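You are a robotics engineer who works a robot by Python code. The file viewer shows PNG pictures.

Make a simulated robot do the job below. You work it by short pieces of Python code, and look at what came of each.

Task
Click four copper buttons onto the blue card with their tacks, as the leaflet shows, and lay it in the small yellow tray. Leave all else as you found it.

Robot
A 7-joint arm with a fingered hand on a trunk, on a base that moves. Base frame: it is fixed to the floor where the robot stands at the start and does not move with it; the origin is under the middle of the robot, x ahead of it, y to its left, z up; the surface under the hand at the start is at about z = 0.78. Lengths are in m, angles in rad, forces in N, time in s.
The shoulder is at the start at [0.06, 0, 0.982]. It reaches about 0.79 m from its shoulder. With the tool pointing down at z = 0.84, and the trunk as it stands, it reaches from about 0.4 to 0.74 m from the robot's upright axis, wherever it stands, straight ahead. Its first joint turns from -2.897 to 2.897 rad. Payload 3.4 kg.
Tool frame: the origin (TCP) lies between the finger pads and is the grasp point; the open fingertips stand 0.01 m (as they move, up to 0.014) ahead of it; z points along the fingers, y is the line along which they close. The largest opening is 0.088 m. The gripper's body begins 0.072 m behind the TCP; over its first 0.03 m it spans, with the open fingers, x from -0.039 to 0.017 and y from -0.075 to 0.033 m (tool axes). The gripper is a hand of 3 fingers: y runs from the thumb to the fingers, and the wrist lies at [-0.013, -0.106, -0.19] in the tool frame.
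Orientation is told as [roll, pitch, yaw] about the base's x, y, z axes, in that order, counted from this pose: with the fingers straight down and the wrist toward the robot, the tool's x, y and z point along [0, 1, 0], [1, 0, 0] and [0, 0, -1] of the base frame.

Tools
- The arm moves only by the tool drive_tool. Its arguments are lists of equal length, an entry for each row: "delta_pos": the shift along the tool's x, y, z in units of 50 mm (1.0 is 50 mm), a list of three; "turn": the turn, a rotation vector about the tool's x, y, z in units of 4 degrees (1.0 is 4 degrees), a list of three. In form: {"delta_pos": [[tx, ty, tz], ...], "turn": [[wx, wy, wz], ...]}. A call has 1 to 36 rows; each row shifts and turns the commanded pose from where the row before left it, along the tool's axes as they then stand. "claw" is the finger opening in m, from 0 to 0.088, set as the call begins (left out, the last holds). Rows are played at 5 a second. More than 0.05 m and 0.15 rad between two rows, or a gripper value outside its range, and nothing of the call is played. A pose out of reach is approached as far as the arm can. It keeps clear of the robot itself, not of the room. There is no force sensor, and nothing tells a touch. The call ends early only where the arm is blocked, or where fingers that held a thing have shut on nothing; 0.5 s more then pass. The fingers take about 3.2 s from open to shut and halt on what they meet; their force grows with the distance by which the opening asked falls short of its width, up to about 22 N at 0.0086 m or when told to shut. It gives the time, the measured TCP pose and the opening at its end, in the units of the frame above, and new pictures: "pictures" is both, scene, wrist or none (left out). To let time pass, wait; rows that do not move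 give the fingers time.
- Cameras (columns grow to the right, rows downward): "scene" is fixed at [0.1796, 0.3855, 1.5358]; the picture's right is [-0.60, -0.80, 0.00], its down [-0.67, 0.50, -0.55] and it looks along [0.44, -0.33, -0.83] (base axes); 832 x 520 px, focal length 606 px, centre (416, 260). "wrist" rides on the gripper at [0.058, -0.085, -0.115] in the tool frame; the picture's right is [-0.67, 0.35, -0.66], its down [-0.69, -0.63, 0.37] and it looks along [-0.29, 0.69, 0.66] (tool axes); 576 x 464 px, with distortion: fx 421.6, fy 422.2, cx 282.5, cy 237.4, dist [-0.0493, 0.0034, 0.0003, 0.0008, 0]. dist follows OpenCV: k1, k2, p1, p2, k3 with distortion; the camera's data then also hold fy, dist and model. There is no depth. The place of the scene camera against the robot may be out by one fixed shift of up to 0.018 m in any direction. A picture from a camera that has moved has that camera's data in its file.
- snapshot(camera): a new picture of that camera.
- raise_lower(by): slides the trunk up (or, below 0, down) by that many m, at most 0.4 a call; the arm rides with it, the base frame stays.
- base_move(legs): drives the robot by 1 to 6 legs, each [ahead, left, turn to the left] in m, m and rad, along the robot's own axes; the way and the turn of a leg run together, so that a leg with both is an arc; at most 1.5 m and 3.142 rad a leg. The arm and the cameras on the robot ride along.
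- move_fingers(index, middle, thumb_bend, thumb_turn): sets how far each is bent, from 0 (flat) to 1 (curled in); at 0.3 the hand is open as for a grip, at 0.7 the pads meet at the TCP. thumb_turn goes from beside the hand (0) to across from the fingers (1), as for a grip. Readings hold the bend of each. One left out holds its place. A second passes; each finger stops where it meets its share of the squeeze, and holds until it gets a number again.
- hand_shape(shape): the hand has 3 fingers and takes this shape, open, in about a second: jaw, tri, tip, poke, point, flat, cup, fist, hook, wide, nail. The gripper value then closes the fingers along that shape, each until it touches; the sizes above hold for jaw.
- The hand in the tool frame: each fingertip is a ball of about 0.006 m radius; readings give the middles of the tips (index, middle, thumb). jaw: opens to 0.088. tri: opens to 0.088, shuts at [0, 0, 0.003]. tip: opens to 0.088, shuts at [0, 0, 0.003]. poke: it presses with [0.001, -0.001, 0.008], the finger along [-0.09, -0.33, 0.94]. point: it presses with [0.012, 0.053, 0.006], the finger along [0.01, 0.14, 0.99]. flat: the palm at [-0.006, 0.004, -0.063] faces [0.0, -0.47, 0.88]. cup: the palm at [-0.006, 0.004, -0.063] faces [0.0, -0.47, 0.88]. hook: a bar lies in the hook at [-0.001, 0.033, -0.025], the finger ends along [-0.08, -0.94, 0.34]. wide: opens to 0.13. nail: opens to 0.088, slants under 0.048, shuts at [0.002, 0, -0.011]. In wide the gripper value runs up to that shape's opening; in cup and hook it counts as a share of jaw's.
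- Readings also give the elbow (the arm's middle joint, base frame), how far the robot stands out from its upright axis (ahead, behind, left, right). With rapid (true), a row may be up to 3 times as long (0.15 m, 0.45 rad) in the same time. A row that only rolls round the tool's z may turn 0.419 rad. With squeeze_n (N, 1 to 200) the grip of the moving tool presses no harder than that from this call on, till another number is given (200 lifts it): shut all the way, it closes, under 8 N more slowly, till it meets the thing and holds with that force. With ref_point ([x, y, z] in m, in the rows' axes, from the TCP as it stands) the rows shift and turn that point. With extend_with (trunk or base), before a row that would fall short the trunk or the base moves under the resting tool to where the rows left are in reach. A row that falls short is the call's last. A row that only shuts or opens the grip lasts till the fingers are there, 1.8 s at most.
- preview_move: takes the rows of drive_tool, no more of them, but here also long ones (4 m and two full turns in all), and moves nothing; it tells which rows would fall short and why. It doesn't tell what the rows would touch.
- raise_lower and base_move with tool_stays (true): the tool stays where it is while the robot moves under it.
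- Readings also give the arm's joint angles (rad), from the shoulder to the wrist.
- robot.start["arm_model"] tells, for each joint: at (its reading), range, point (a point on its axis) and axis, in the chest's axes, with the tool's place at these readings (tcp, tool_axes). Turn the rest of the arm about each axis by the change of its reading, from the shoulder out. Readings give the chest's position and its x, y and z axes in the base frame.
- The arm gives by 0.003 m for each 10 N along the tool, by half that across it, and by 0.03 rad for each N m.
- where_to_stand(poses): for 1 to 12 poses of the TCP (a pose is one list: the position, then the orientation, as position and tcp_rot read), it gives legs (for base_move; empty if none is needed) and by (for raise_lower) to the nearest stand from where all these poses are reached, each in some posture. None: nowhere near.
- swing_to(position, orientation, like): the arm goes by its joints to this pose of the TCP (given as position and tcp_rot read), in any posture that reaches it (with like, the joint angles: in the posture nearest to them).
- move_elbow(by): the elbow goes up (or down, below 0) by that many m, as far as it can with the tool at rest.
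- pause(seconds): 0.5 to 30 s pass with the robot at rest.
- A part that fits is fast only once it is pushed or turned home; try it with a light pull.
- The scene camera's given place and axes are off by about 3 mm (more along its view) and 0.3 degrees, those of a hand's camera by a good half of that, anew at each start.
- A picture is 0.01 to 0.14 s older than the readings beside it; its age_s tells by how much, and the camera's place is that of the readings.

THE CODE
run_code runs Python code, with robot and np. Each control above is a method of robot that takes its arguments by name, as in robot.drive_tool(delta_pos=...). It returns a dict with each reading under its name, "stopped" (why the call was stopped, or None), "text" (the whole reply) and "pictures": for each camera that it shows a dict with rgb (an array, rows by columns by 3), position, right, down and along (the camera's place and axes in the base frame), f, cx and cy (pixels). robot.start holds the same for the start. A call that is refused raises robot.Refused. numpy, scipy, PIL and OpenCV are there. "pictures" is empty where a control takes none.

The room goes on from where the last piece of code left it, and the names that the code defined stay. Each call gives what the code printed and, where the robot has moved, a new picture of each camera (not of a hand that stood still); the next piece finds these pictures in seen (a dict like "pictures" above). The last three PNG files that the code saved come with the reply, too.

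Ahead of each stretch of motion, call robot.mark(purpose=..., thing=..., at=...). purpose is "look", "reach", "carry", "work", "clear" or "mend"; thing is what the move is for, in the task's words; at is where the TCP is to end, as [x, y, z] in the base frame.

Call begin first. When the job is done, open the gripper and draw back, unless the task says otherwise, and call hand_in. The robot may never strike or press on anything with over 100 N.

Request:
begin()

```text
The code runs in /workdir/runs/start0.
time_s: 0.0
position: [0.4834, -0.1536, 0.9323]
tcp_rot: [0.001, 0.001, 0.001]
opening: 0.0877
shape: jaw
bend: [0.3, 0.3, 0.3, 0.97]
fingertips: [[0.0049, 0.0485, 0.0018], [-0.0089, 0.05, 0.0021], [-0.0003, -0.0502, 0.0013]]
joint angles: [0.538, 0.126, 0.059, 1.925, 0.529, 0.567, -0.855]
elbow: [0.1189, -0.0304, 1.2348]
trunk travel left (down, up): [-0.455, 0.135]
robot x, y, heading: [-0.0032, -0.0063, 0.002]
stands out: [0.547, 0.245, 0.263, 0.236]
chest position: [-0.0005, -0.0008, 0.9812]
chest axes: [[1.0, 0.0, 0.0004], [0.0, 1.0, -0.0003], [-0.0004, 0.0003, 1.0]]
at 0 s; pictures: scene, wrist
```

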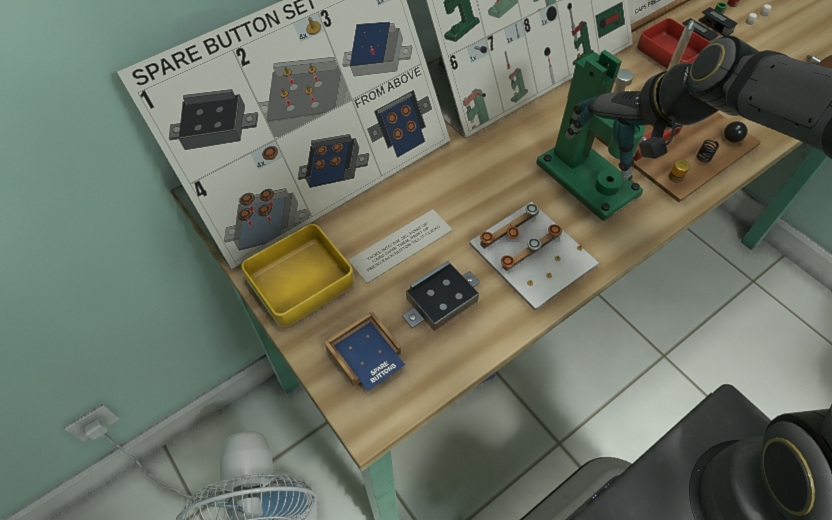

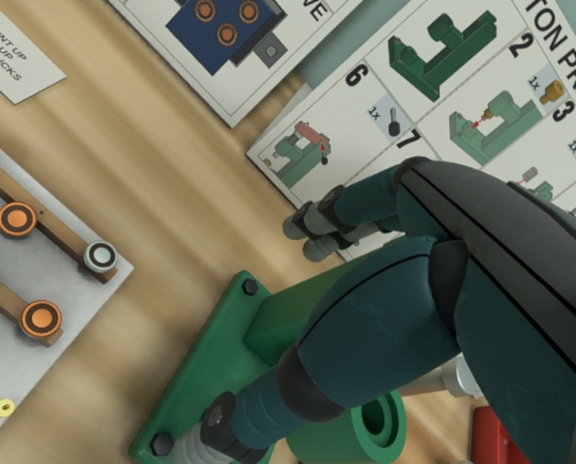

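```python
from PIL import Image
import cv2, json
print(robot.start.keys())
print(robot.start['arm_model'])
P=robot.start['pictures']
for k,v in P.items(): print(k,{a:b for a,b in v.items() if a!='rgb'})
def crop(img,box,s,name):
    im=Image.fromarray(np.asarray(img).astype(np.uint8)).crop(box); im=im.resize((im.width*s,im.height*s),Image.BICUBIC); im.save(name)
sc=P['scene']['rgb']
crop(sc,(110,0,460,270),4,'a.png')
crop(sc,(460,190,610,320),8,'b.png')
crop(sc,(310,200,500,400),6,'c.png')
```

```text
dict_keys(['stopped', 'text', 'time_s', 'position', 'tcp_rot', 'opening', 'shape', 'bend', 'fingertips', 'joint angles', 'elbow', 'trunk travel left (down, up)', 'robot x, y, heading', 'stands out', 'chest position', 'chest axes', 'pictures', 'arm_model'])
{'at': [0.53704, 0.12601, 0.05899, 1.92457, 0.52883, 0.56706, -0.85504], 'range': [[-2.86234, 2.86234], [-1.46608, 2.05949], [-2.56563, 2.56563], [0.03491, 2.56563], [-2.86234, 2.86234], [-2.00713, 2.00713], [-3.00197, 3.00197]], 'point': [[0.0603, -0.0002, -0.1532], [0.0604, -0.0003, 0.0003], [0.0688, -0.0053, 0.0778], [0.1188, -0.0327, 0.2543], [0.2111, -0.0805, 0.2388], [0.3778, -0.1661, 0.1412], [0.4199, -0.1661, 0.0853]], 'axis': [[-0.0004, 0.0003, -1.0], [0.5115, 0.8593, 0.0001], [0.1084, -0.0646, 0.992], [0.4603, 0.8877, 0.0075], [0.789, -0.4052, -0.4619], [0.6028, 0.6561, 0.454], [0.6015, 0.0002, -0.7989]], 'slides': [False, False, False, False, False, False, False], 'tcp': [0.4836, -0.1534, -0.0486], 'tool_axes': [[0.0, 1.0, 0.0002], [1.0, 0.0, -0.0004], [-0.0004, 0.0002, -1.0]]}
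scene {'position': array([0.1796, 0.3855, 1.5358]), 'right': array([-0.6, -0.8,  0. ]), 'down': array([-0.6657,  0.4992, -0.5546]), 'along': array([ 0.4437, -0.3328, -0.8321]), 'f': 606.0, 'cx': 416.0, 'cy': 260.0, 'age_s': 0.117}
wrist {'position': array([ 0.3975, -0.0955,  1.0481]), 'right': array([ 0.3477, -0.67  ,  0.656 ]), 'down': array([-0.6295, -0.6853, -0.3662]), 'along': array([ 0.6948, -0.2856, -0.66  ]), 'f': 421.6, 'cx': 282.5, 'cy': 237.4, 'fy': 422.2, 'dist': array([-0.0493,  0.0034,  0.0003,  0.0008,  0.    ]), 'model': 'radial', 'age_s': 0.037}
at 0 s; pictures: a.png, b.png, c.png
```

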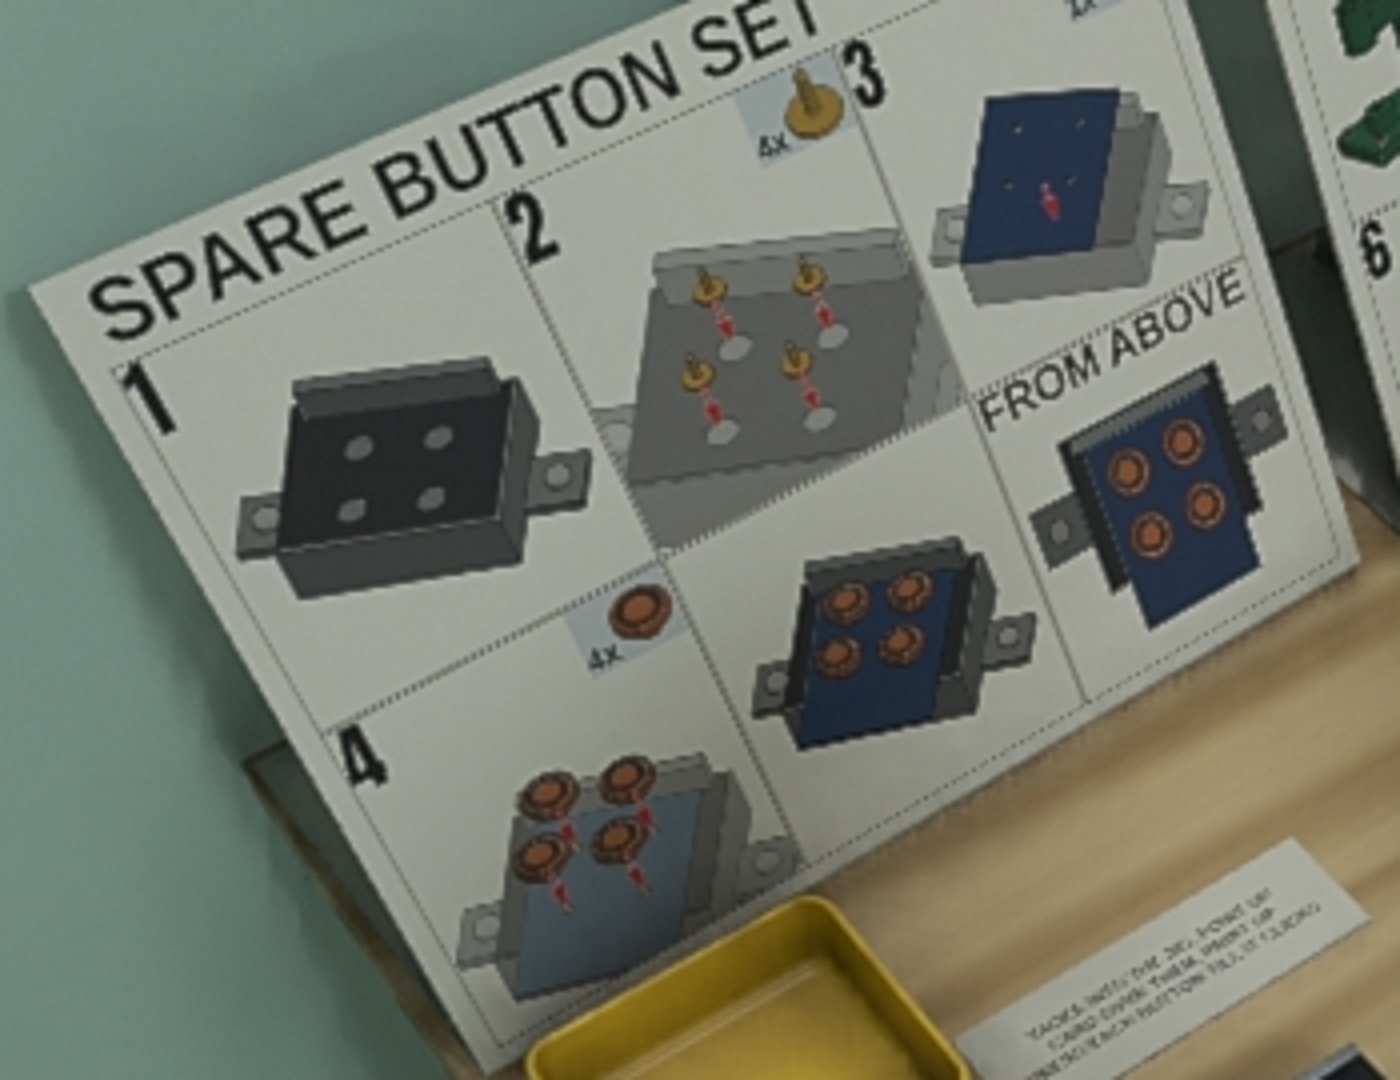

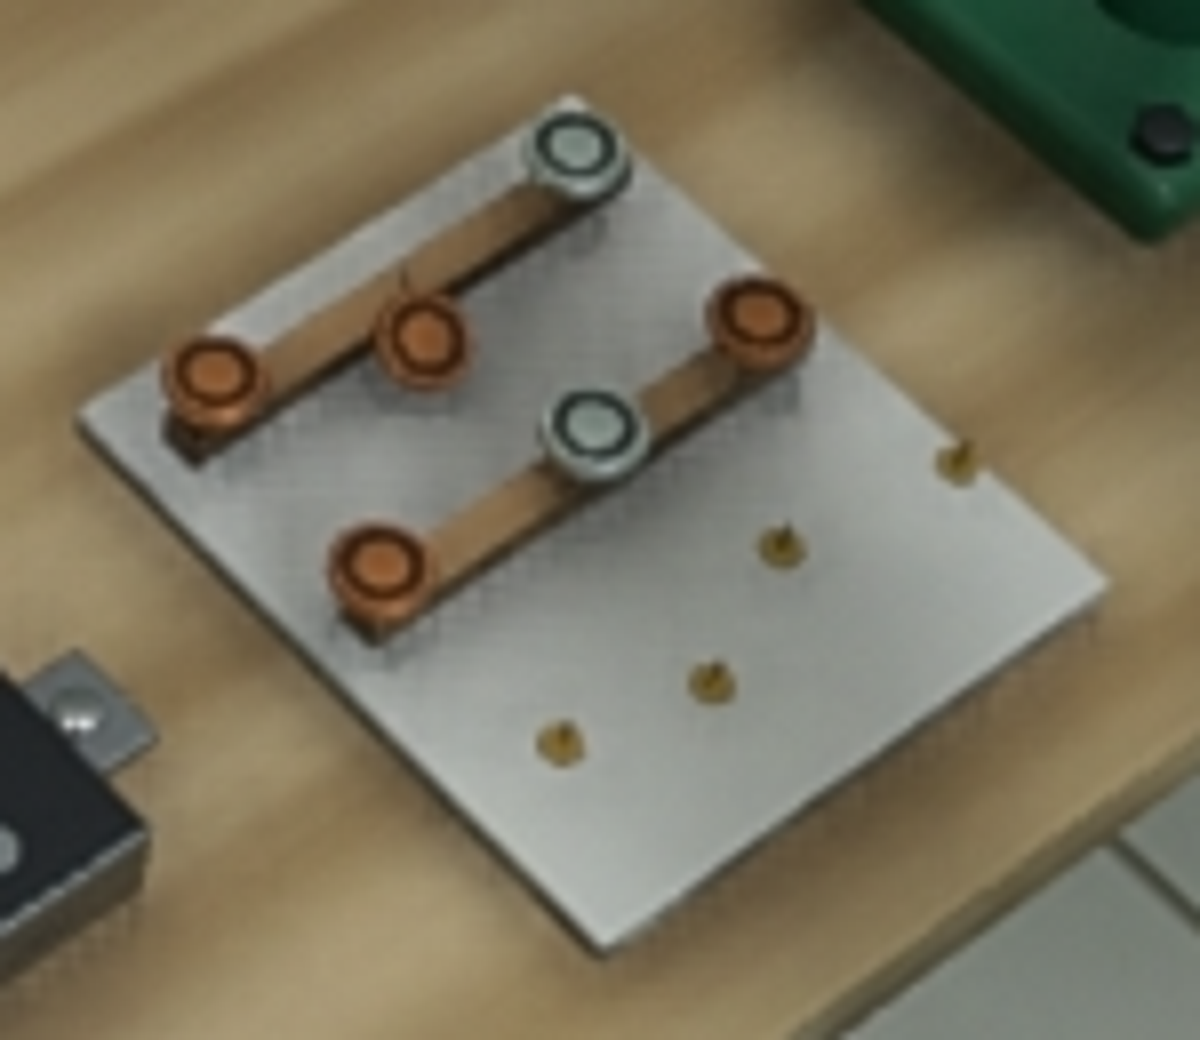

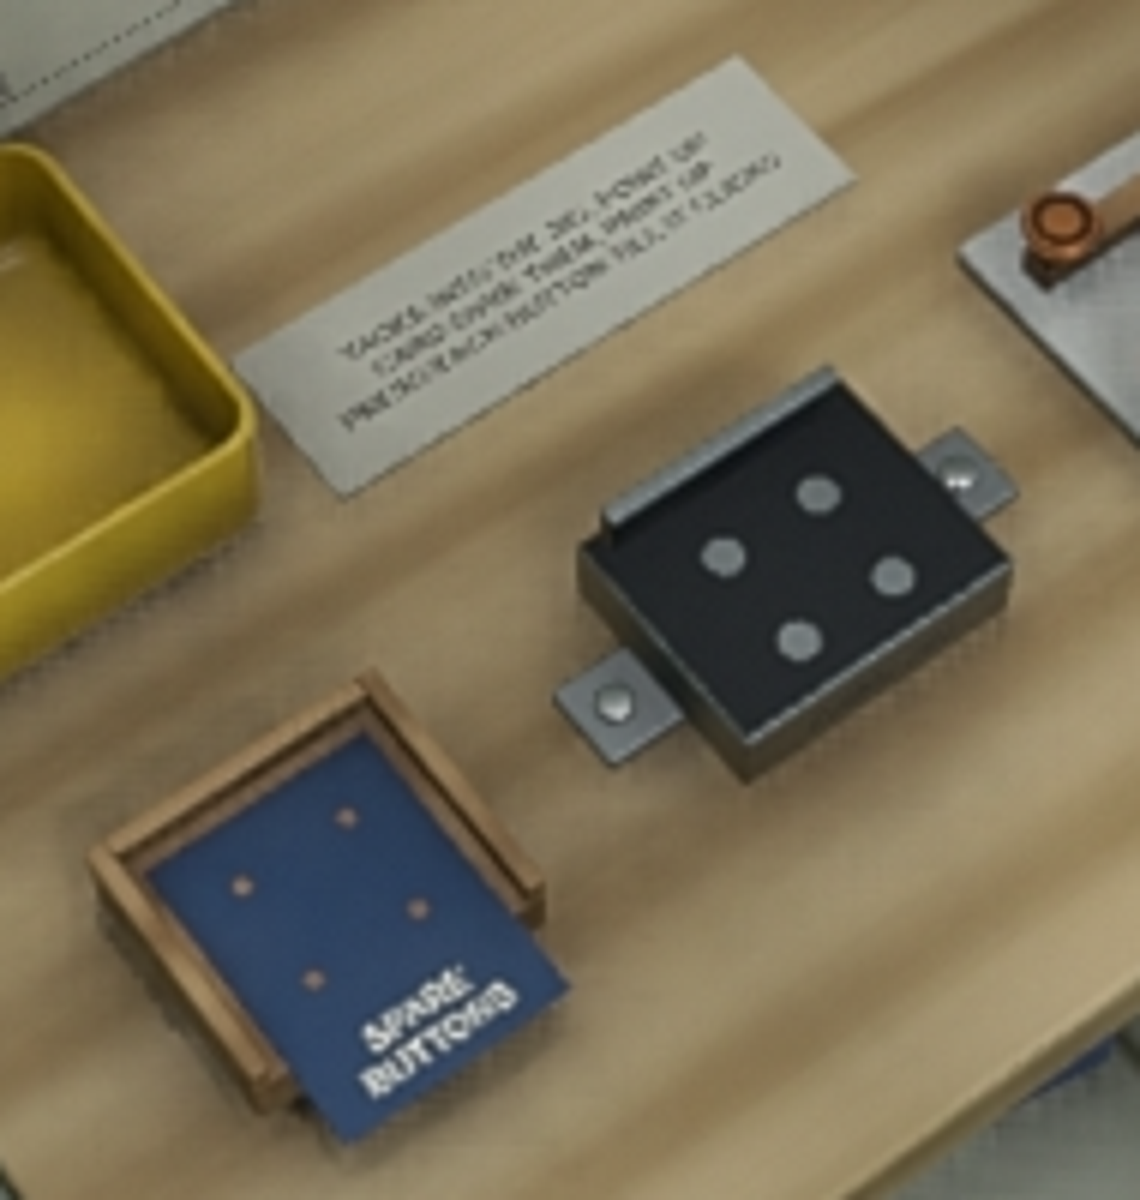

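```python
from scipy.spatial.transform import Rotation as Rot
np.set_printoptions(precision=4,suppress=True,linewidth=160)
def ray(c,u,v):
    if 'dist' in c:
        K=np.array([[c['f'],0,c['cx']],[0,c['fy'],c['cy']],[0,0,1.]])
        x,y=cv2.undistortPoints(np.array([[[u,v]]],float),K,np.array(c['dist'],float))[0,0]
    else: x,y=(u-c['cx'])/c['f'],(v-c['cy'])/c['f']
    d=np.array(c['along'])+x*np.array(c['right'])+y*np.array(c['down'])
    return np.array(c['position'],float),d/np.linalg.norm(d)
def onz(c,u,v,z):
    o,d=ray(c,u,v); return o+d*(z-o[2])/d[2]
def proj(c,p):
    q=np.asarray(p,float)-c['position']; X=np.stack([q@c['right'],q@c['down'],q@c['along']],-1)
    x=X[...,0]/X[...,2]; y=X[...,1]/X[...,2]
    if 'dist' in c:
        k1,k2,p1,p2,k3=c['dist']; r2=x*x+y*y; g=1+k1*r2+k2*r2**2+k3*r2**3
        x,y=x*g+2*p1*x*y+p2*(r2+2*x*x), y*g+p1*(r2+2*y*y)+2*p2*x*y
    return np.stack([c['cx']+c['f']*x,c['cy']+c.get('fy',c['f'])*y],-1)
def tri(obs):
    A=np.zeros((3,3));b=np.zeros(3)
    for c,u,v in obs:
        o,d=ray(c,u,v);M=np.eye(3)-np.outer(d,d);A+=M;b+=M@o
    p=np.linalg.solve(A,b)
    return p,[np.round(proj(c,p)-[u,v],2) for c,u,v in obs]
S0=P['scene'];W0=P['wrist']
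def B(x,y): return 460+x/8-.5,190+y/8-.5
def C(x,y): return 310+x/6-.5,200+y/6-.5
print('silver',tri([(S0,*B(576,147)),(W0,100.5,257)]))
print('copper',tri([(S0,*B(758,316)),(W0,41,318)]))
print('copper low',tri([(S0,*B(425,340)),(W0,17,218)]))
print('corner',tri([(S0,*B(572,92)),(W0,133,266)]))
print('tack',tri([(S0,*B(958,466)),(W0,5,408)]))
for n,p in dict(t1=(561,745),t2=(712,684),t3=(782,548),t4=(958,466),c1=(78,417),c2=(603,947),c3=(1109,580),c4=(572,92)).items(): print(n,onz(S0,*B(*p),0.783))
for n,p in dict(b1=(215,375),b2=(425,340),b3=(382,566),b4=(758,316),s1=(576,147),s2=(595,426)).items(): print(n,onz(S0,*B(*p),0.80))
for n,p in dict(j1=(723,556),j2=(818,494),j3=(892,576),j4=(799,640),jc1=(580,548),jc2=(748,742),jc3=(1012,565),jf1=(605,515),jf2=(830,368),
   h1=(242,886),h2=(346,818),h3=(418,909),h4=(314,979),k1=(146,876),k2=(364,731),k3=(570,988),k4=(346,1144)).items(): print(n,onz(S0,*C(*p),0.80))
print(onz(S0,*C(748,782),0.78))
for p in [(243,264),(316,224),(354,269),(281,316)]: print(onz(S0,*p,0.81))
for p in [(361,466),(600,292)]: print(onz(S0,*p,0.78))
crop(W0['rgb'],(0,150,160,440),4,'a.png')
```

```text
silver (array([ 0.5318, -0.1022,  0.8084]), [array([1.83, 3.27]), array([ 7.23, -6.61])])
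copper (array([ 0.4808, -0.1006,  0.8128]), [array([2.41, 2.49]), array([ 6.32, -8.53])])
copper low (array([ 0.5193, -0.0538,  0.8007]), [array([1.85, 2.79]), array([ 6.84, -6.24])])
corner (array([ 0.5512, -0.1223,  0.7913]), [array([1.51, 3.11]), array([ 6.28, -5.42])])
tack (array([ 0.4406, -0.1171,  0.7986]), [array([2.65, 1.57]), array([ 4.13, -9.31])])
t1 [ 0.45   -0.0242  0.783 ]
t2 [ 0.4431 -0.0554  0.783 ]
t3 [ 0.4571 -0.0868  0.783 ]
t4 [ 0.4506 -0.1266  0.783 ]
c1 [ 0.5593 -0.0007  0.783 ]
c2 [ 0.4146 -0.0015  0.783 ]
c3 [ 0.4154 -0.1305  0.783 ]
c4 [ 0.5614 -0.1304  0.783 ]
b1 [ 0.5427 -0.0186  0.8   ]
b2 [ 0.5252 -0.0556  0.8   ]
b3 [ 0.4917 -0.015   0.8   ]
b4 [ 0.4917 -0.1096  0.8   ]
s1 [ 0.5423 -0.11    0.8   ]
s2 [ 0.4914 -0.0675  0.8   ]
j1 [0.5165 0.1081 0.8   ]
j2 [0.5165 0.0796 0.8   ]
j3 [0.4885 0.0798 0.8   ]
j4 [0.4881 0.1078 0.8   ]
jc1 [0.5384 0.1337 0.8   ]
jc2 [0.4742 0.1335 0.8   ]
jc3 [0.4739 0.0554 0.8   ]
jf1 [0.5422 0.1236 0.8   ]
jf2 [0.5429 0.055  0.8   ]
h1 [0.5132 0.2454 0.8   ]
h2 [0.5132 0.2175 0.8   ]
h3 [0.4852 0.2173 0.8   ]
h4 [0.4851 0.2451 0.8   ]
k1 [0.5281 0.2611 0.8   ]
k2 [0.5289 0.2018 0.8   ]
k3 [0.4499 0.2016 0.8   ]
k4 [0.4496 0.2609 0.8   ]
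[0.474  0.1331 0.78  ]
[0.7099 0.2977 0.81  ]
[0.7084 0.1762 0.81  ]
[0.6073 0.1752 0.81  ]
[0.6034 0.2964 0.81  ]
[0.3809 0.3185 0.78  ]
[ 0.3782 -0.0965  0.78  ]
at 0 s; pictures: a.png
```

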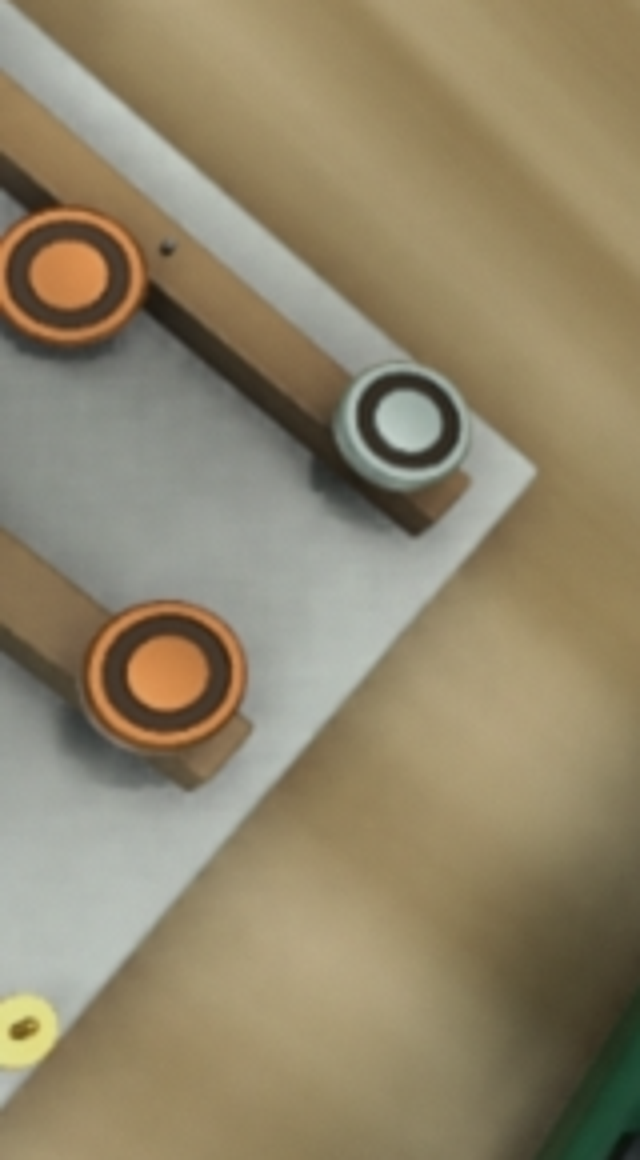

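```python
R0=np.array([[0,1,0],[1,0,0],[0,0,-1.]]).T
def Rm(rpy): return Rot.from_euler('xyz',rpy).as_matrix()@R0
cmd={'p':np.array([0.4834,-0.1536,0.9325]),'R':Rm([0,0,0])}
LOG=[]; last=robot.start
def rows_for(wps,step=0.03,astep=0.10,start=None):
    p,R=(cmd['p'].copy(),cmd['R'].copy()) if start is None else start
    dp=[];tn=[]
    for w in wps:
        p1=np.array(w[0],float); R1=R if (len(w)<2 or w[1] is None) else (Rm(w[1]) if np.ndim(w[1])==1 else w[1])
        st=w[2] if len(w)>2 else step
        rv=Rot.from_matrix(R.T@R1).as_rotvec()
        n=max(1,int(np.ceil(np.linalg.norm(p1-p)/st-1e-6)),int(np.ceil(np.linalg.norm(rv)/astep-1e-6)))
        d=(p1-p)/n
        for i in range(n):
            dp.append((R.T@d/0.05).tolist()); tn.append((np.degrees(rv/n)/4).tolist())
            R=R@Rot.from_rotvec(rv/n).as_matrix()
        p=p1;R=R1
    return dp,tn,p,R
def show(r):
    print('t',r['time_s'],'stop',r['stopped'],'pos',r['position'],'rot',r['tcp_rot'],'open',r['opening'],'cmd',cmd['p'],'\n  tips',r['fingertips'],'bend',r['bend'])
def go(wps,pics=None,step=0.03,astep=0.10,**kw):
    global last
    dp,tn,p,R=rows_for(wps,step,astep)
    if pics: kw['pictures']=pics
    r=robot.drive_tool(delta_pos=dp,turn=tn,**kw)
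    cmd['p']=p;cmd['R']=R;last=r
    LOG.append(dict(r=r,p=p.copy(),R=R.copy()))
    print('#',len(LOG)-1,end=' ');show(r)
    if r['stopped']: print(r['text'])
    return r
LOG.append(dict(r=robot.start,p=cmd['p'].copy(),R=cmd['R'].copy()))
dp,tn,_,_=rows_for([([0.445,-0.018,0.86],),([0.445,-0.018,0.79],)])
print(robot.preview_move(delta_pos=dp,turn=tn)['text'])
robot.mark(purpose='reach',thing='first tack',at=[0.445,-0.018,0.795])
r=robot.hand_shape(shape='tip');show(r)
r=go([([0.455,-0.06,0.90],),([0.445,-0.018,0.86],)],pics='both',claw=0.02)
print(r['text'])
```

```text
every row is in reach
fingertips at the last pose, as now bent (base frame): [[0.494, -0.012, 0.788], [0.495, -0.026, 0.787], [0.395, -0.017, 0.789]]
t 0.9 stop None pos [0.4834, -0.1536, 0.9323] rot [0.001, 0.001, 0.001] open 0.0879 cmd [ 0.4834 -0.1536  0.9325] 
  tips [[0.0017, 0.0487, 0.0022], [-0.0079, -0.0028, -0.0353], [-0.0003, -0.0502, 0.0013]] bend [0.31, 0.9, 0.33, 0.97]
# 1 t 3.5 stop None pos [0.4454, -0.017, 0.8615] rot [0.001, -0.001, 0.001] open 0.0193 cmd [ 0.445 -0.018  0.86 ] 
  tips [[0.0009, 0.016, 0.0032], [-0.007, -0.0024, -0.0405], [-0.0009, -0.0162, 0.0024]] bend [0.6, 0.93, 0.62, 1.0]
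time_s: 3.5
position: [0.4454, -0.017, 0.8615]
tcp_rot: [0.001, -0.001, 0.001]
opening: 0.0193
shape: tip
bend: [0.6, 0.93, 0.62, 1.0]
fingertips: [[0.0009, 0.016, 0.0032], [-0.007, -0.0024, -0.0405], [-0.0009, -0.0162, 0.0024]]
joint angles: [0.339, 0.003, 0.23, 2.337, 0.393, 0.171, -0.476]
elbow: [0.0939, -0.0033, 1.2406]
joints allow a turn about the tool's z of: [0.0, 0.0]
trunk travel left (down, up): [-0.455, 0.135]
robot x, y, heading: [-0.0032, -0.0063, 0.002]
stands out: [0.483, 0.245, 0.264, 0.236]
chest position: [-0.0005, -0.0006, 0.9812]
chest axes: [[1.0, 0.0, 0.0004], [0.0, 1.0, -0.0005], [-0.0004, 0.0005, 1.0]]
at 3 s; pictures: scene, wrist
```

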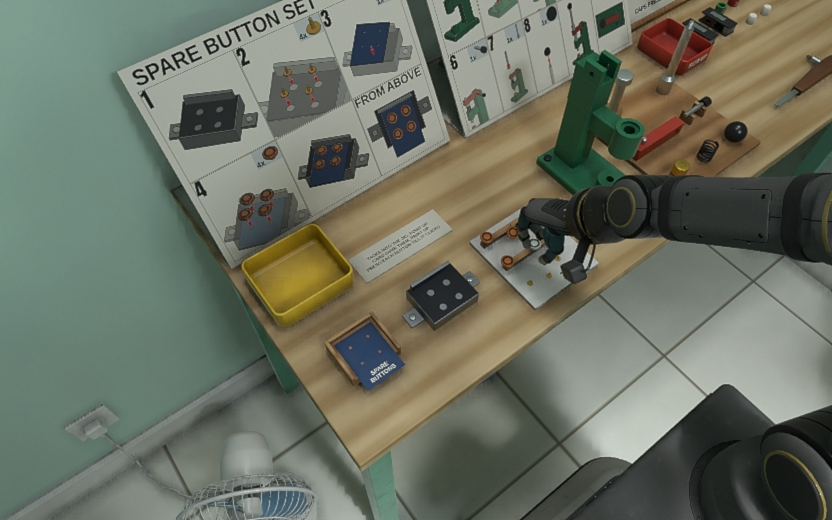

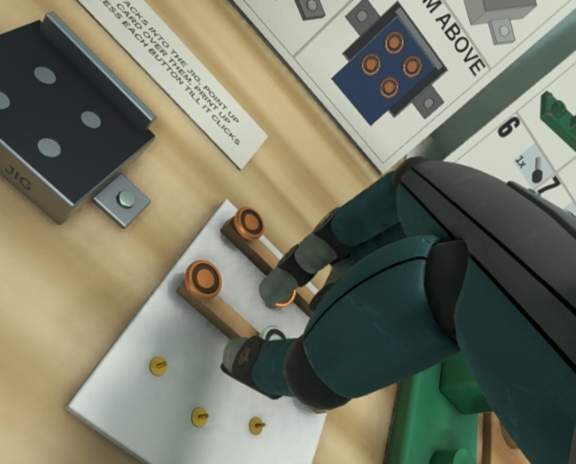

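```python
def Wp(i): return LOG[i]['r']['pictures']['wrist']
def Sp(i): return LOG[i]['r']['pictures']['scene']
W1=Wp(1);S1=Sp(1)
print({a:b for a,b in W1.items() if a!='rgb'})
print({a:b for a,b in seen['wrist'].items() if a!='rgb'})
crop(W1['rgb'],(130,250,330,450),6,'a.png')
crop(W1['rgb'],(0,0,290,260),4,'b.png')
crop(S1['rgb'],(460,190,610,320),8,'c.png')
```

```text
{'position': array([0.3609, 0.0404, 0.9757]), 'right': array([ 0.348 , -0.67  ,  0.6558]), 'down': array([-0.6282, -0.6859, -0.3674]), 'along': array([ 0.6959, -0.2841, -0.6596]), 'f': 421.6, 'cx': 282.5, 'cy': 237.4, 'fy': 422.2, 'dist': array([-0.0493,  0.0034,  0.0003,  0.0008,  0.    ]), 'model': 'radial', 'age_s': 0.022}
{'position': array([0.3609, 0.0404, 0.9757]), 'right': array([ 0.348 , -0.67  ,  0.6558]), 'down': array([-0.6282, -0.6859, -0.3674]), 'along': array([ 0.6959, -0.2841, -0.6596]), 'f': 421.6, 'cx': 282.5, 'cy': 237.4, 'fy': 422.2, 'dist': array([-0.0493,  0.0034,  0.0003,  0.0008,  0.    ]), 'model': 'radial', 'age_s': 0.022}
at 3 s; pictures: a.png, b.png, c.png
```

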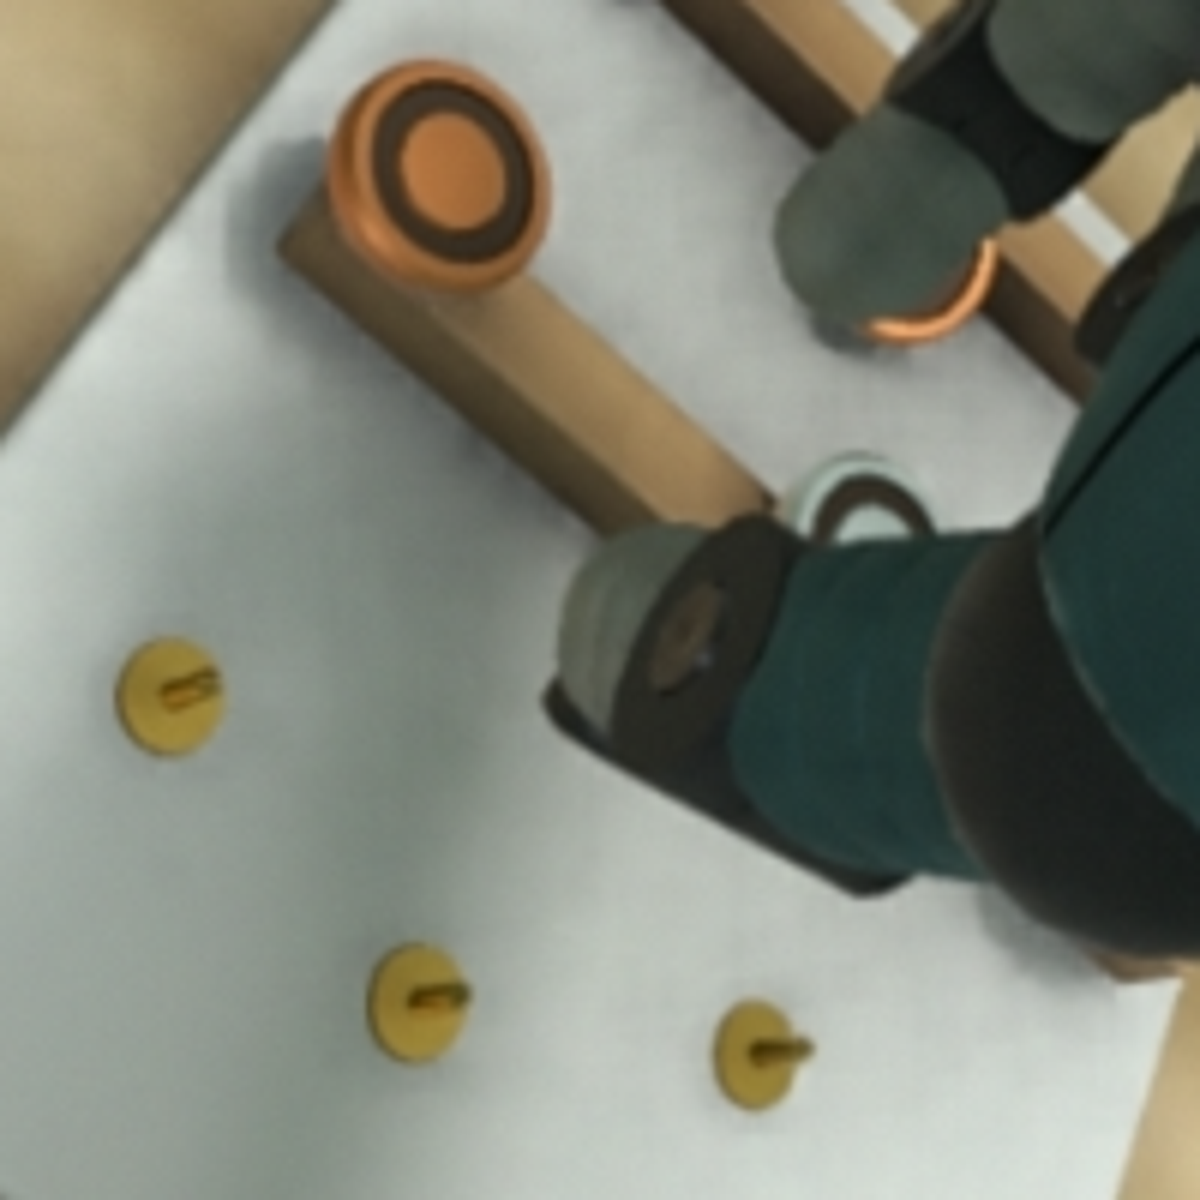

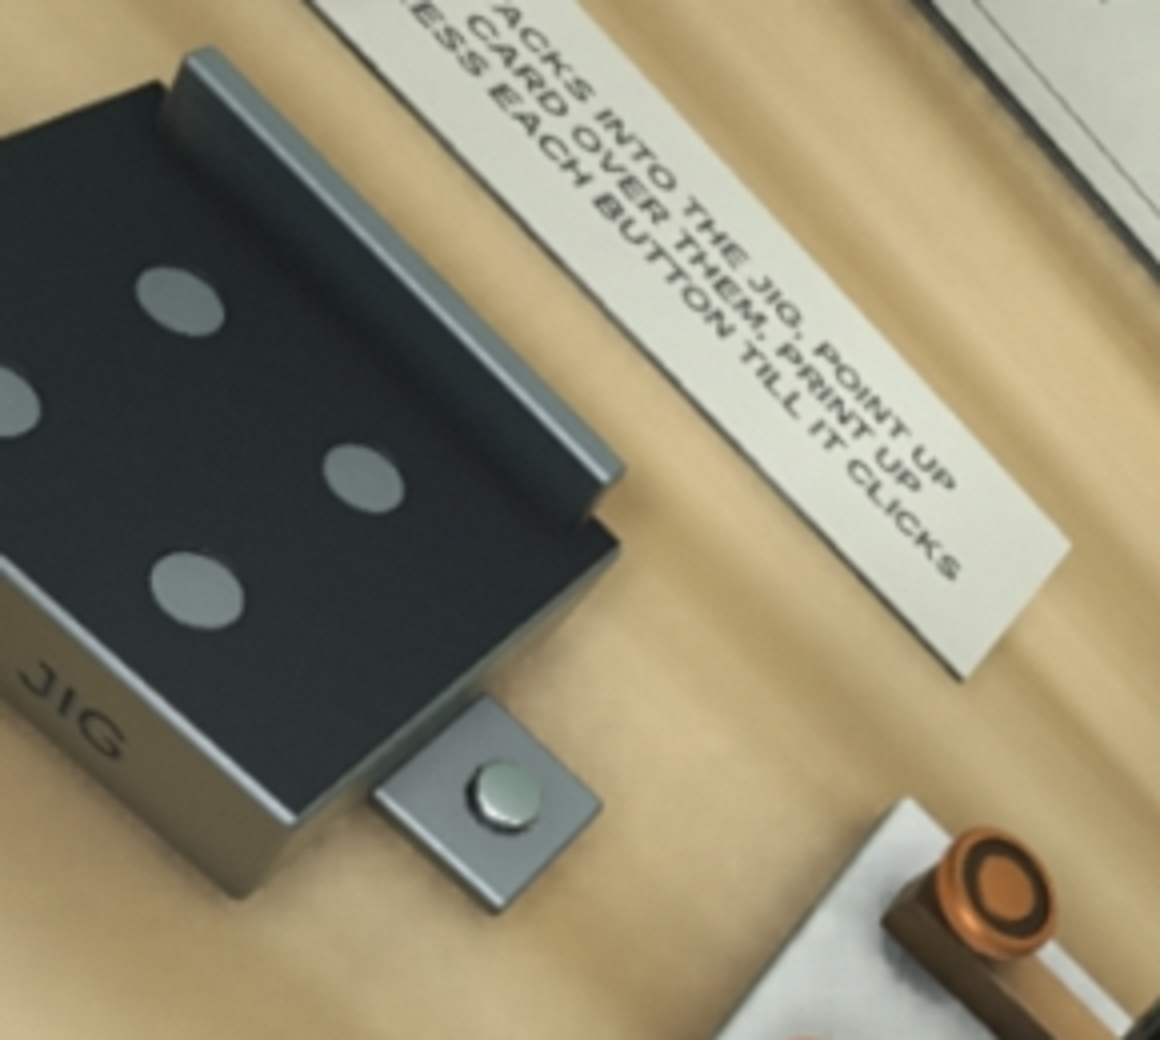

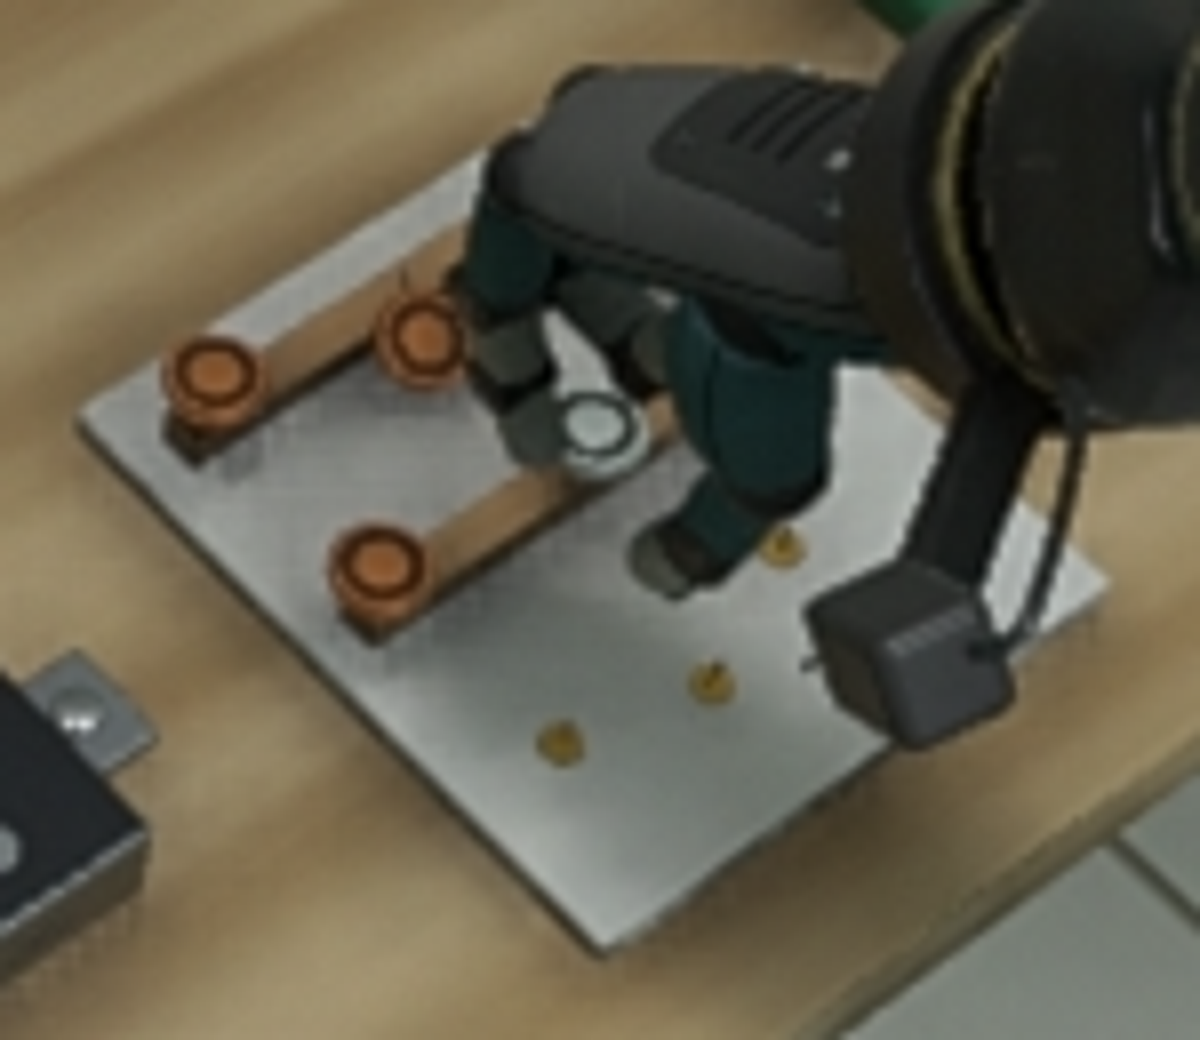

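```python
from scipy.optimize import least_squares
def Z(x0,y0,s): return lambda x,y:(x0+x/s-.5,y0+y/s-.5)
A1=Z(130,250,6);B1=Z(0,0,4);A0=Z(0,150,4)
OBS=[]  # (view,name,u,v,sigma)
def add(view,f,sig=0.5,**k):
    for n,p in k.items(): OBS.append((view,n,*f(*p),sig))
add('S',B,0.35,t1=(561,745),t2=(712,684),t3=(782,548),t4=(958,466),c1=(78,417),c2=(603,947),c3=(1109,580),c4=(572,92),b1=(215,375),b2=(425,340),b3=(382,566),b4=(758,316),s1=(576,147))
add('S',C,0.35,j1=(723,556),j2=(818,494),j3=(892,576),l1=(738,54),l2=(857,179),scr=(958,474))
add(0,A0,s1=(408,421),b4=(167,672),b2=(68,274),c4=(538,469),t4=(20,1032))
add(0,lambda x,y:(x,y),1.0,l1=(66,75),l2=(16,103))
add(1,A1,t1=(171,696),t2=(418,1002),t3=(757,1054),b3=(453,171))
add(1,B1,j1=(180,301),j2=(363,478),j3=(197,590),l1=(1072,545),l2=(963,680),scr=(508,793),c1=(907,796),b1=(1005,885))
add(1,lambda x,y:(x,y),1.0,c2=(67.5,406))
def camadj(c,dpos,drot):
    d=dict(c);Q=Rot.from_rotvec(drot).as_matrix()
    d['position']=np.array(c['position'])+dpos
    for k in('right','down','along'): d[k]=Q@np.array(c[k])
    return d
def rawcam(v): return S0 if v=='S' else Wp(v)
PTS={};CAM={}
def BA(extra=None,verbose=True):
    global PTS,CAM,CAL
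    names=sorted({o[1] for o in OBS if sum(1 for q in OBS if q[1]==o[1])>=2}); obs=[o for o in OBS if o[1] in names]
    views=sorted({o[0] for o in obs if o[0]!='S'})
    p0=[PTS[n] if n in PTS else tri([(rawcam(o[0]),o[2],o[3]) for o in obs if o[1]==n])[0] for n in names]
    nv=len(views)
    def unpack(x):
        cams={'S':camadj(S0,x[0:3],x[3:6])}
        for i,v in enumerate(views):
            Rt=Rm(LOG[v]['r']['tcp_rot']); e=x[12+6*i:18+6*i]
            cams[v]=camadj(Wp(v),Rt@x[6:9]+e[:3],Rt@x[9:12]+e[3:])
        return cams,dict(zip(names,x[12+6*nv:].reshape(-1,3)))
    byv={v:[o for o in obs if o[0]==v] for v in ['S']+views}
    def res(x):
        cams,pts=unpack(x); r=[]
        for v,oo in byv.items():
            r.append(((proj(cams[v],np.array([pts[o[1]] for o in oo]))-np.array([o[2:4] for o in oo]))/np.array([[o[4]] for o in oo])).ravel())
        r+= [x[0:3]/0.012,x[3:6]/0.005,x[6:9]/0.0018,x[9:12]/0.003]
        for i in range(nv): r+= [x[12+6*i:15+6*i]/0.0004,x[15+6*i:18+6*i]/0.001]
        if extra: r.append(np.array(extra(cams,pts,x)).ravel())
        return np.concatenate(r)
    x0=np.concatenate([np.zeros(12+6*nv),np.ravel(p0)])
    s=least_squares(res,x0,x_scale=0.001,loss='soft_l1',f_scale=2)
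    CAM,PTS=unpack(s.x);CAL=s.x[:12]
    sd=np.sqrt(np.diag(np.linalg.inv(s.jac.T@s.jac)))
    print('cal',CAL,'\nsd',sd[:12],'cost',round(s.cost,1),len(s.fun))
    if verbose:
        for i,n in enumerate(names): print(n,PTS[n],sd[12+6*nv+3*i:15+6*nv+3*i]*1000,[ (o[0],np.round(np.linalg.norm(proj(CAM[o[0]],PTS[n])-o[2:4]),1)) for o in obs if o[1]==n and np.linalg.norm(proj(CAM[o[0]],PTS[n])-o[2:4])>0.8])
        for i,v in enumerate(views): print(v,s.x[12+6*i:18+6*i]*1000)
BA()
def tipsW(i):
    r=LOG[i]['r']; return np.array(r['position'])+np.array(r['fingertips'])@Rm(r['tcp_rot']).T
print((proj(CAM['S'],tipsW(1))+.5-[460,190])*8)
print((proj(CAM[1],tipsW(1))+.5-[130,250])*6)
for n,tp in (('t1',(221,682)),('t2',(472,994)),('t3',(814,1048))):
    for h in (0.006,0.007,0.008,0.009): print(n,h,(proj(CAM[1],PTS[n]+[0,0,h])+.5-[130,250])*6,tp)
print(np.linalg.norm(onz(CAM[1],*A1(170,636),PTS['t1'][2])-onz(CAM[1],*A1(172,756),PTS['t1'][2])))
```

```text
cal [-0.0088  0.0025  0.0005  0.0026  0.0008 -0.001  -0.0001  0.0002  0.     -0.0006  0.0004  0.0015] 
sd [0.0038 0.0046 0.0047 0.0042 0.0041 0.0033 0.0018 0.0018 0.0018 0.0028 0.0027 0.0027] cost 5.6 100
b1 [ 0.5288 -0.01    0.8077] [2.3903 2.0301 2.4928] []
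b2 [ 0.5165 -0.0532  0.7962] [2.0927 2.0005 2.31  ] []
b3 [ 0.4787 -0.0067  0.8073] [2.3249 2.0154 2.7646] []
b4 [ 0.4789 -0.1013  0.8053] [2.0263 1.9931 2.4121] []
c1 [0.5474 0.0054 0.7874] [2.448  2.0415 2.5689] []
c2 [0.4032 0.0051 0.787 ] [2.0506 2.0459 3.3998] []
c4 [ 0.5485 -0.1228  0.7867] [2.2618 2.1108 2.6434] []
j1 [0.5058 0.113  0.8015] [2.2063 2.0608 2.3481] []
j2 [0.5055 0.0848 0.8019] [2.2227 2.0047 2.3778] []
j3 [0.4777 0.0848 0.8015] [2.1424 1.9937 2.4091] []
l1 [0.6342 0.0087 0.7814] [2.5228 2.0978 2.4128] []
l2 [0.5848 0.0084 0.78  ] [2.3691 2.0542 2.3823] [(0, np.float64(1.3))]
s1 [ 0.529  -0.1014  0.8058] [2.1438 2.0296 2.4142] []
scr [0.4978 0.0468 0.7853] [2.2435 1.9739 2.554 ] []
t1 [ 0.4382 -0.0168  0.7883] [2.3148 2.179  3.74  ] []
t2 [ 0.4309 -0.0472  0.7891] [3.048  3.6391 6.7111] []
t3 [ 0.4433 -0.0757  0.7927] [4.1068 5.6832 8.6267] []
t4 [ 0.4389 -0.119   0.787 ] [1.9924 2.015  2.5228] []
0 [ 0.1941  0.1264  0.0966  0.1306 -0.3323  0.3075]
1 [-0.1841 -0.1293 -0.0972 -0.0836  0.2671 -0.4829]
[[527.8816 439.7011]
 [681.8457 335.1637]
 [667.3429 557.3022]]
[[ 851.3     212.7908]
 [1392.0004  322.9095]
 [ 672.7374  637.0881]]
t1 0.006 [206.6464 683.5098] (221, 682)
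t1 0.007 [212.7922 681.3317] (221, 682)
t1 0.008 [218.9828 679.1374] (221, 682)
t1 0.009 [225.2186 676.9267] (221, 682)
t2 0.006 [458.3279 996.0319] (472, 994)
t2 0.007 [465.2589 994.9758] (472, 994)
t2 0.008 [472.2392 993.9115] (472, 994)
t2 0.009 [479.2691 992.8388] (472, 994)
t3 0.006 [ 802.0083 1049.3177] (814, 1048)
t3 0.007 [ 809.5918 1048.4676] (814, 1048)
t3 0.008 [ 817.2245 1047.6109] (814, 1048)
t3 0.009 [ 824.9069 1046.7477] (814, 1048)
0.009043992866569504
at 3 s; pictures: none, as the robot has not moved
```

```python
robot.mark(purpose='reach',thing='first tack',at=[0.4382,-0.0168,0.797])
r=go([([0.4382,-0.0168,0.812],)],pics='both',claw=0.014,step=0.016)
print(r['text']);print(Wp(2)['position']-[-0.085,0.058,0.115])
crop(Wp(2)['rgb'],(170,240,330,400),7,'a.png')
crop(Sp(2)['rgb'],(490,230,590,320),11,'c.png')
crop(Wp(2)['rgb'],(0,0,400,464),3,'b.png')
```

```text
# 2 t 4.9 stop None pos [0.4391, -0.0175, 0.8134] rot [-0.001, -0.001, 0.001] open 0.015 cmd [ 0.4382 -0.0168  0.812 ] 
  tips [[0.0004, 0.0128, 0.0026], [-0.0074, -0.0029, -0.0389], [-0.0003, -0.0139, 0.0023]] bend [0.63, 0.93, 0.63, 1.0]
time_s: 4.9
position: [0.4391, -0.0175, 0.8134]
tcp_rot: [-0.001, -0.001, 0.001]
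opening: 0.015
shape: tip
bend: [0.63, 0.93, 0.63, 1.0]
fingertips: [[0.0004, 0.0128, 0.0026], [-0.0074, -0.0029, -0.0389], [-0.0003, -0.0139, 0.0023]]
joint angles: [0.84, 0.169, 0.745, 2.396, 0.935, -0.038, -1.086]
elbow: [0.1222, -0.0345, 1.2329]
joints allow a turn about the tool's z of: [0.0, -3.665]
trunk travel left (down, up): [-0.455, 0.135]
robot x, y, heading: [-0.0032, -0.0063, 0.002]
stands out: [0.474, 0.245, 0.264, 0.236]
chest position: [-0.0005, -0.0007, 0.9811]
chest axes: [[1.0, 0.0, 0.0004], [0.0, 1.0, -0.0004], [-0.0004, 0.0004, 1.0]]
[ 0.4396 -0.0171  0.8133]
at 5 s; pictures: scene, wrist, a.png, c.png, b.png
```

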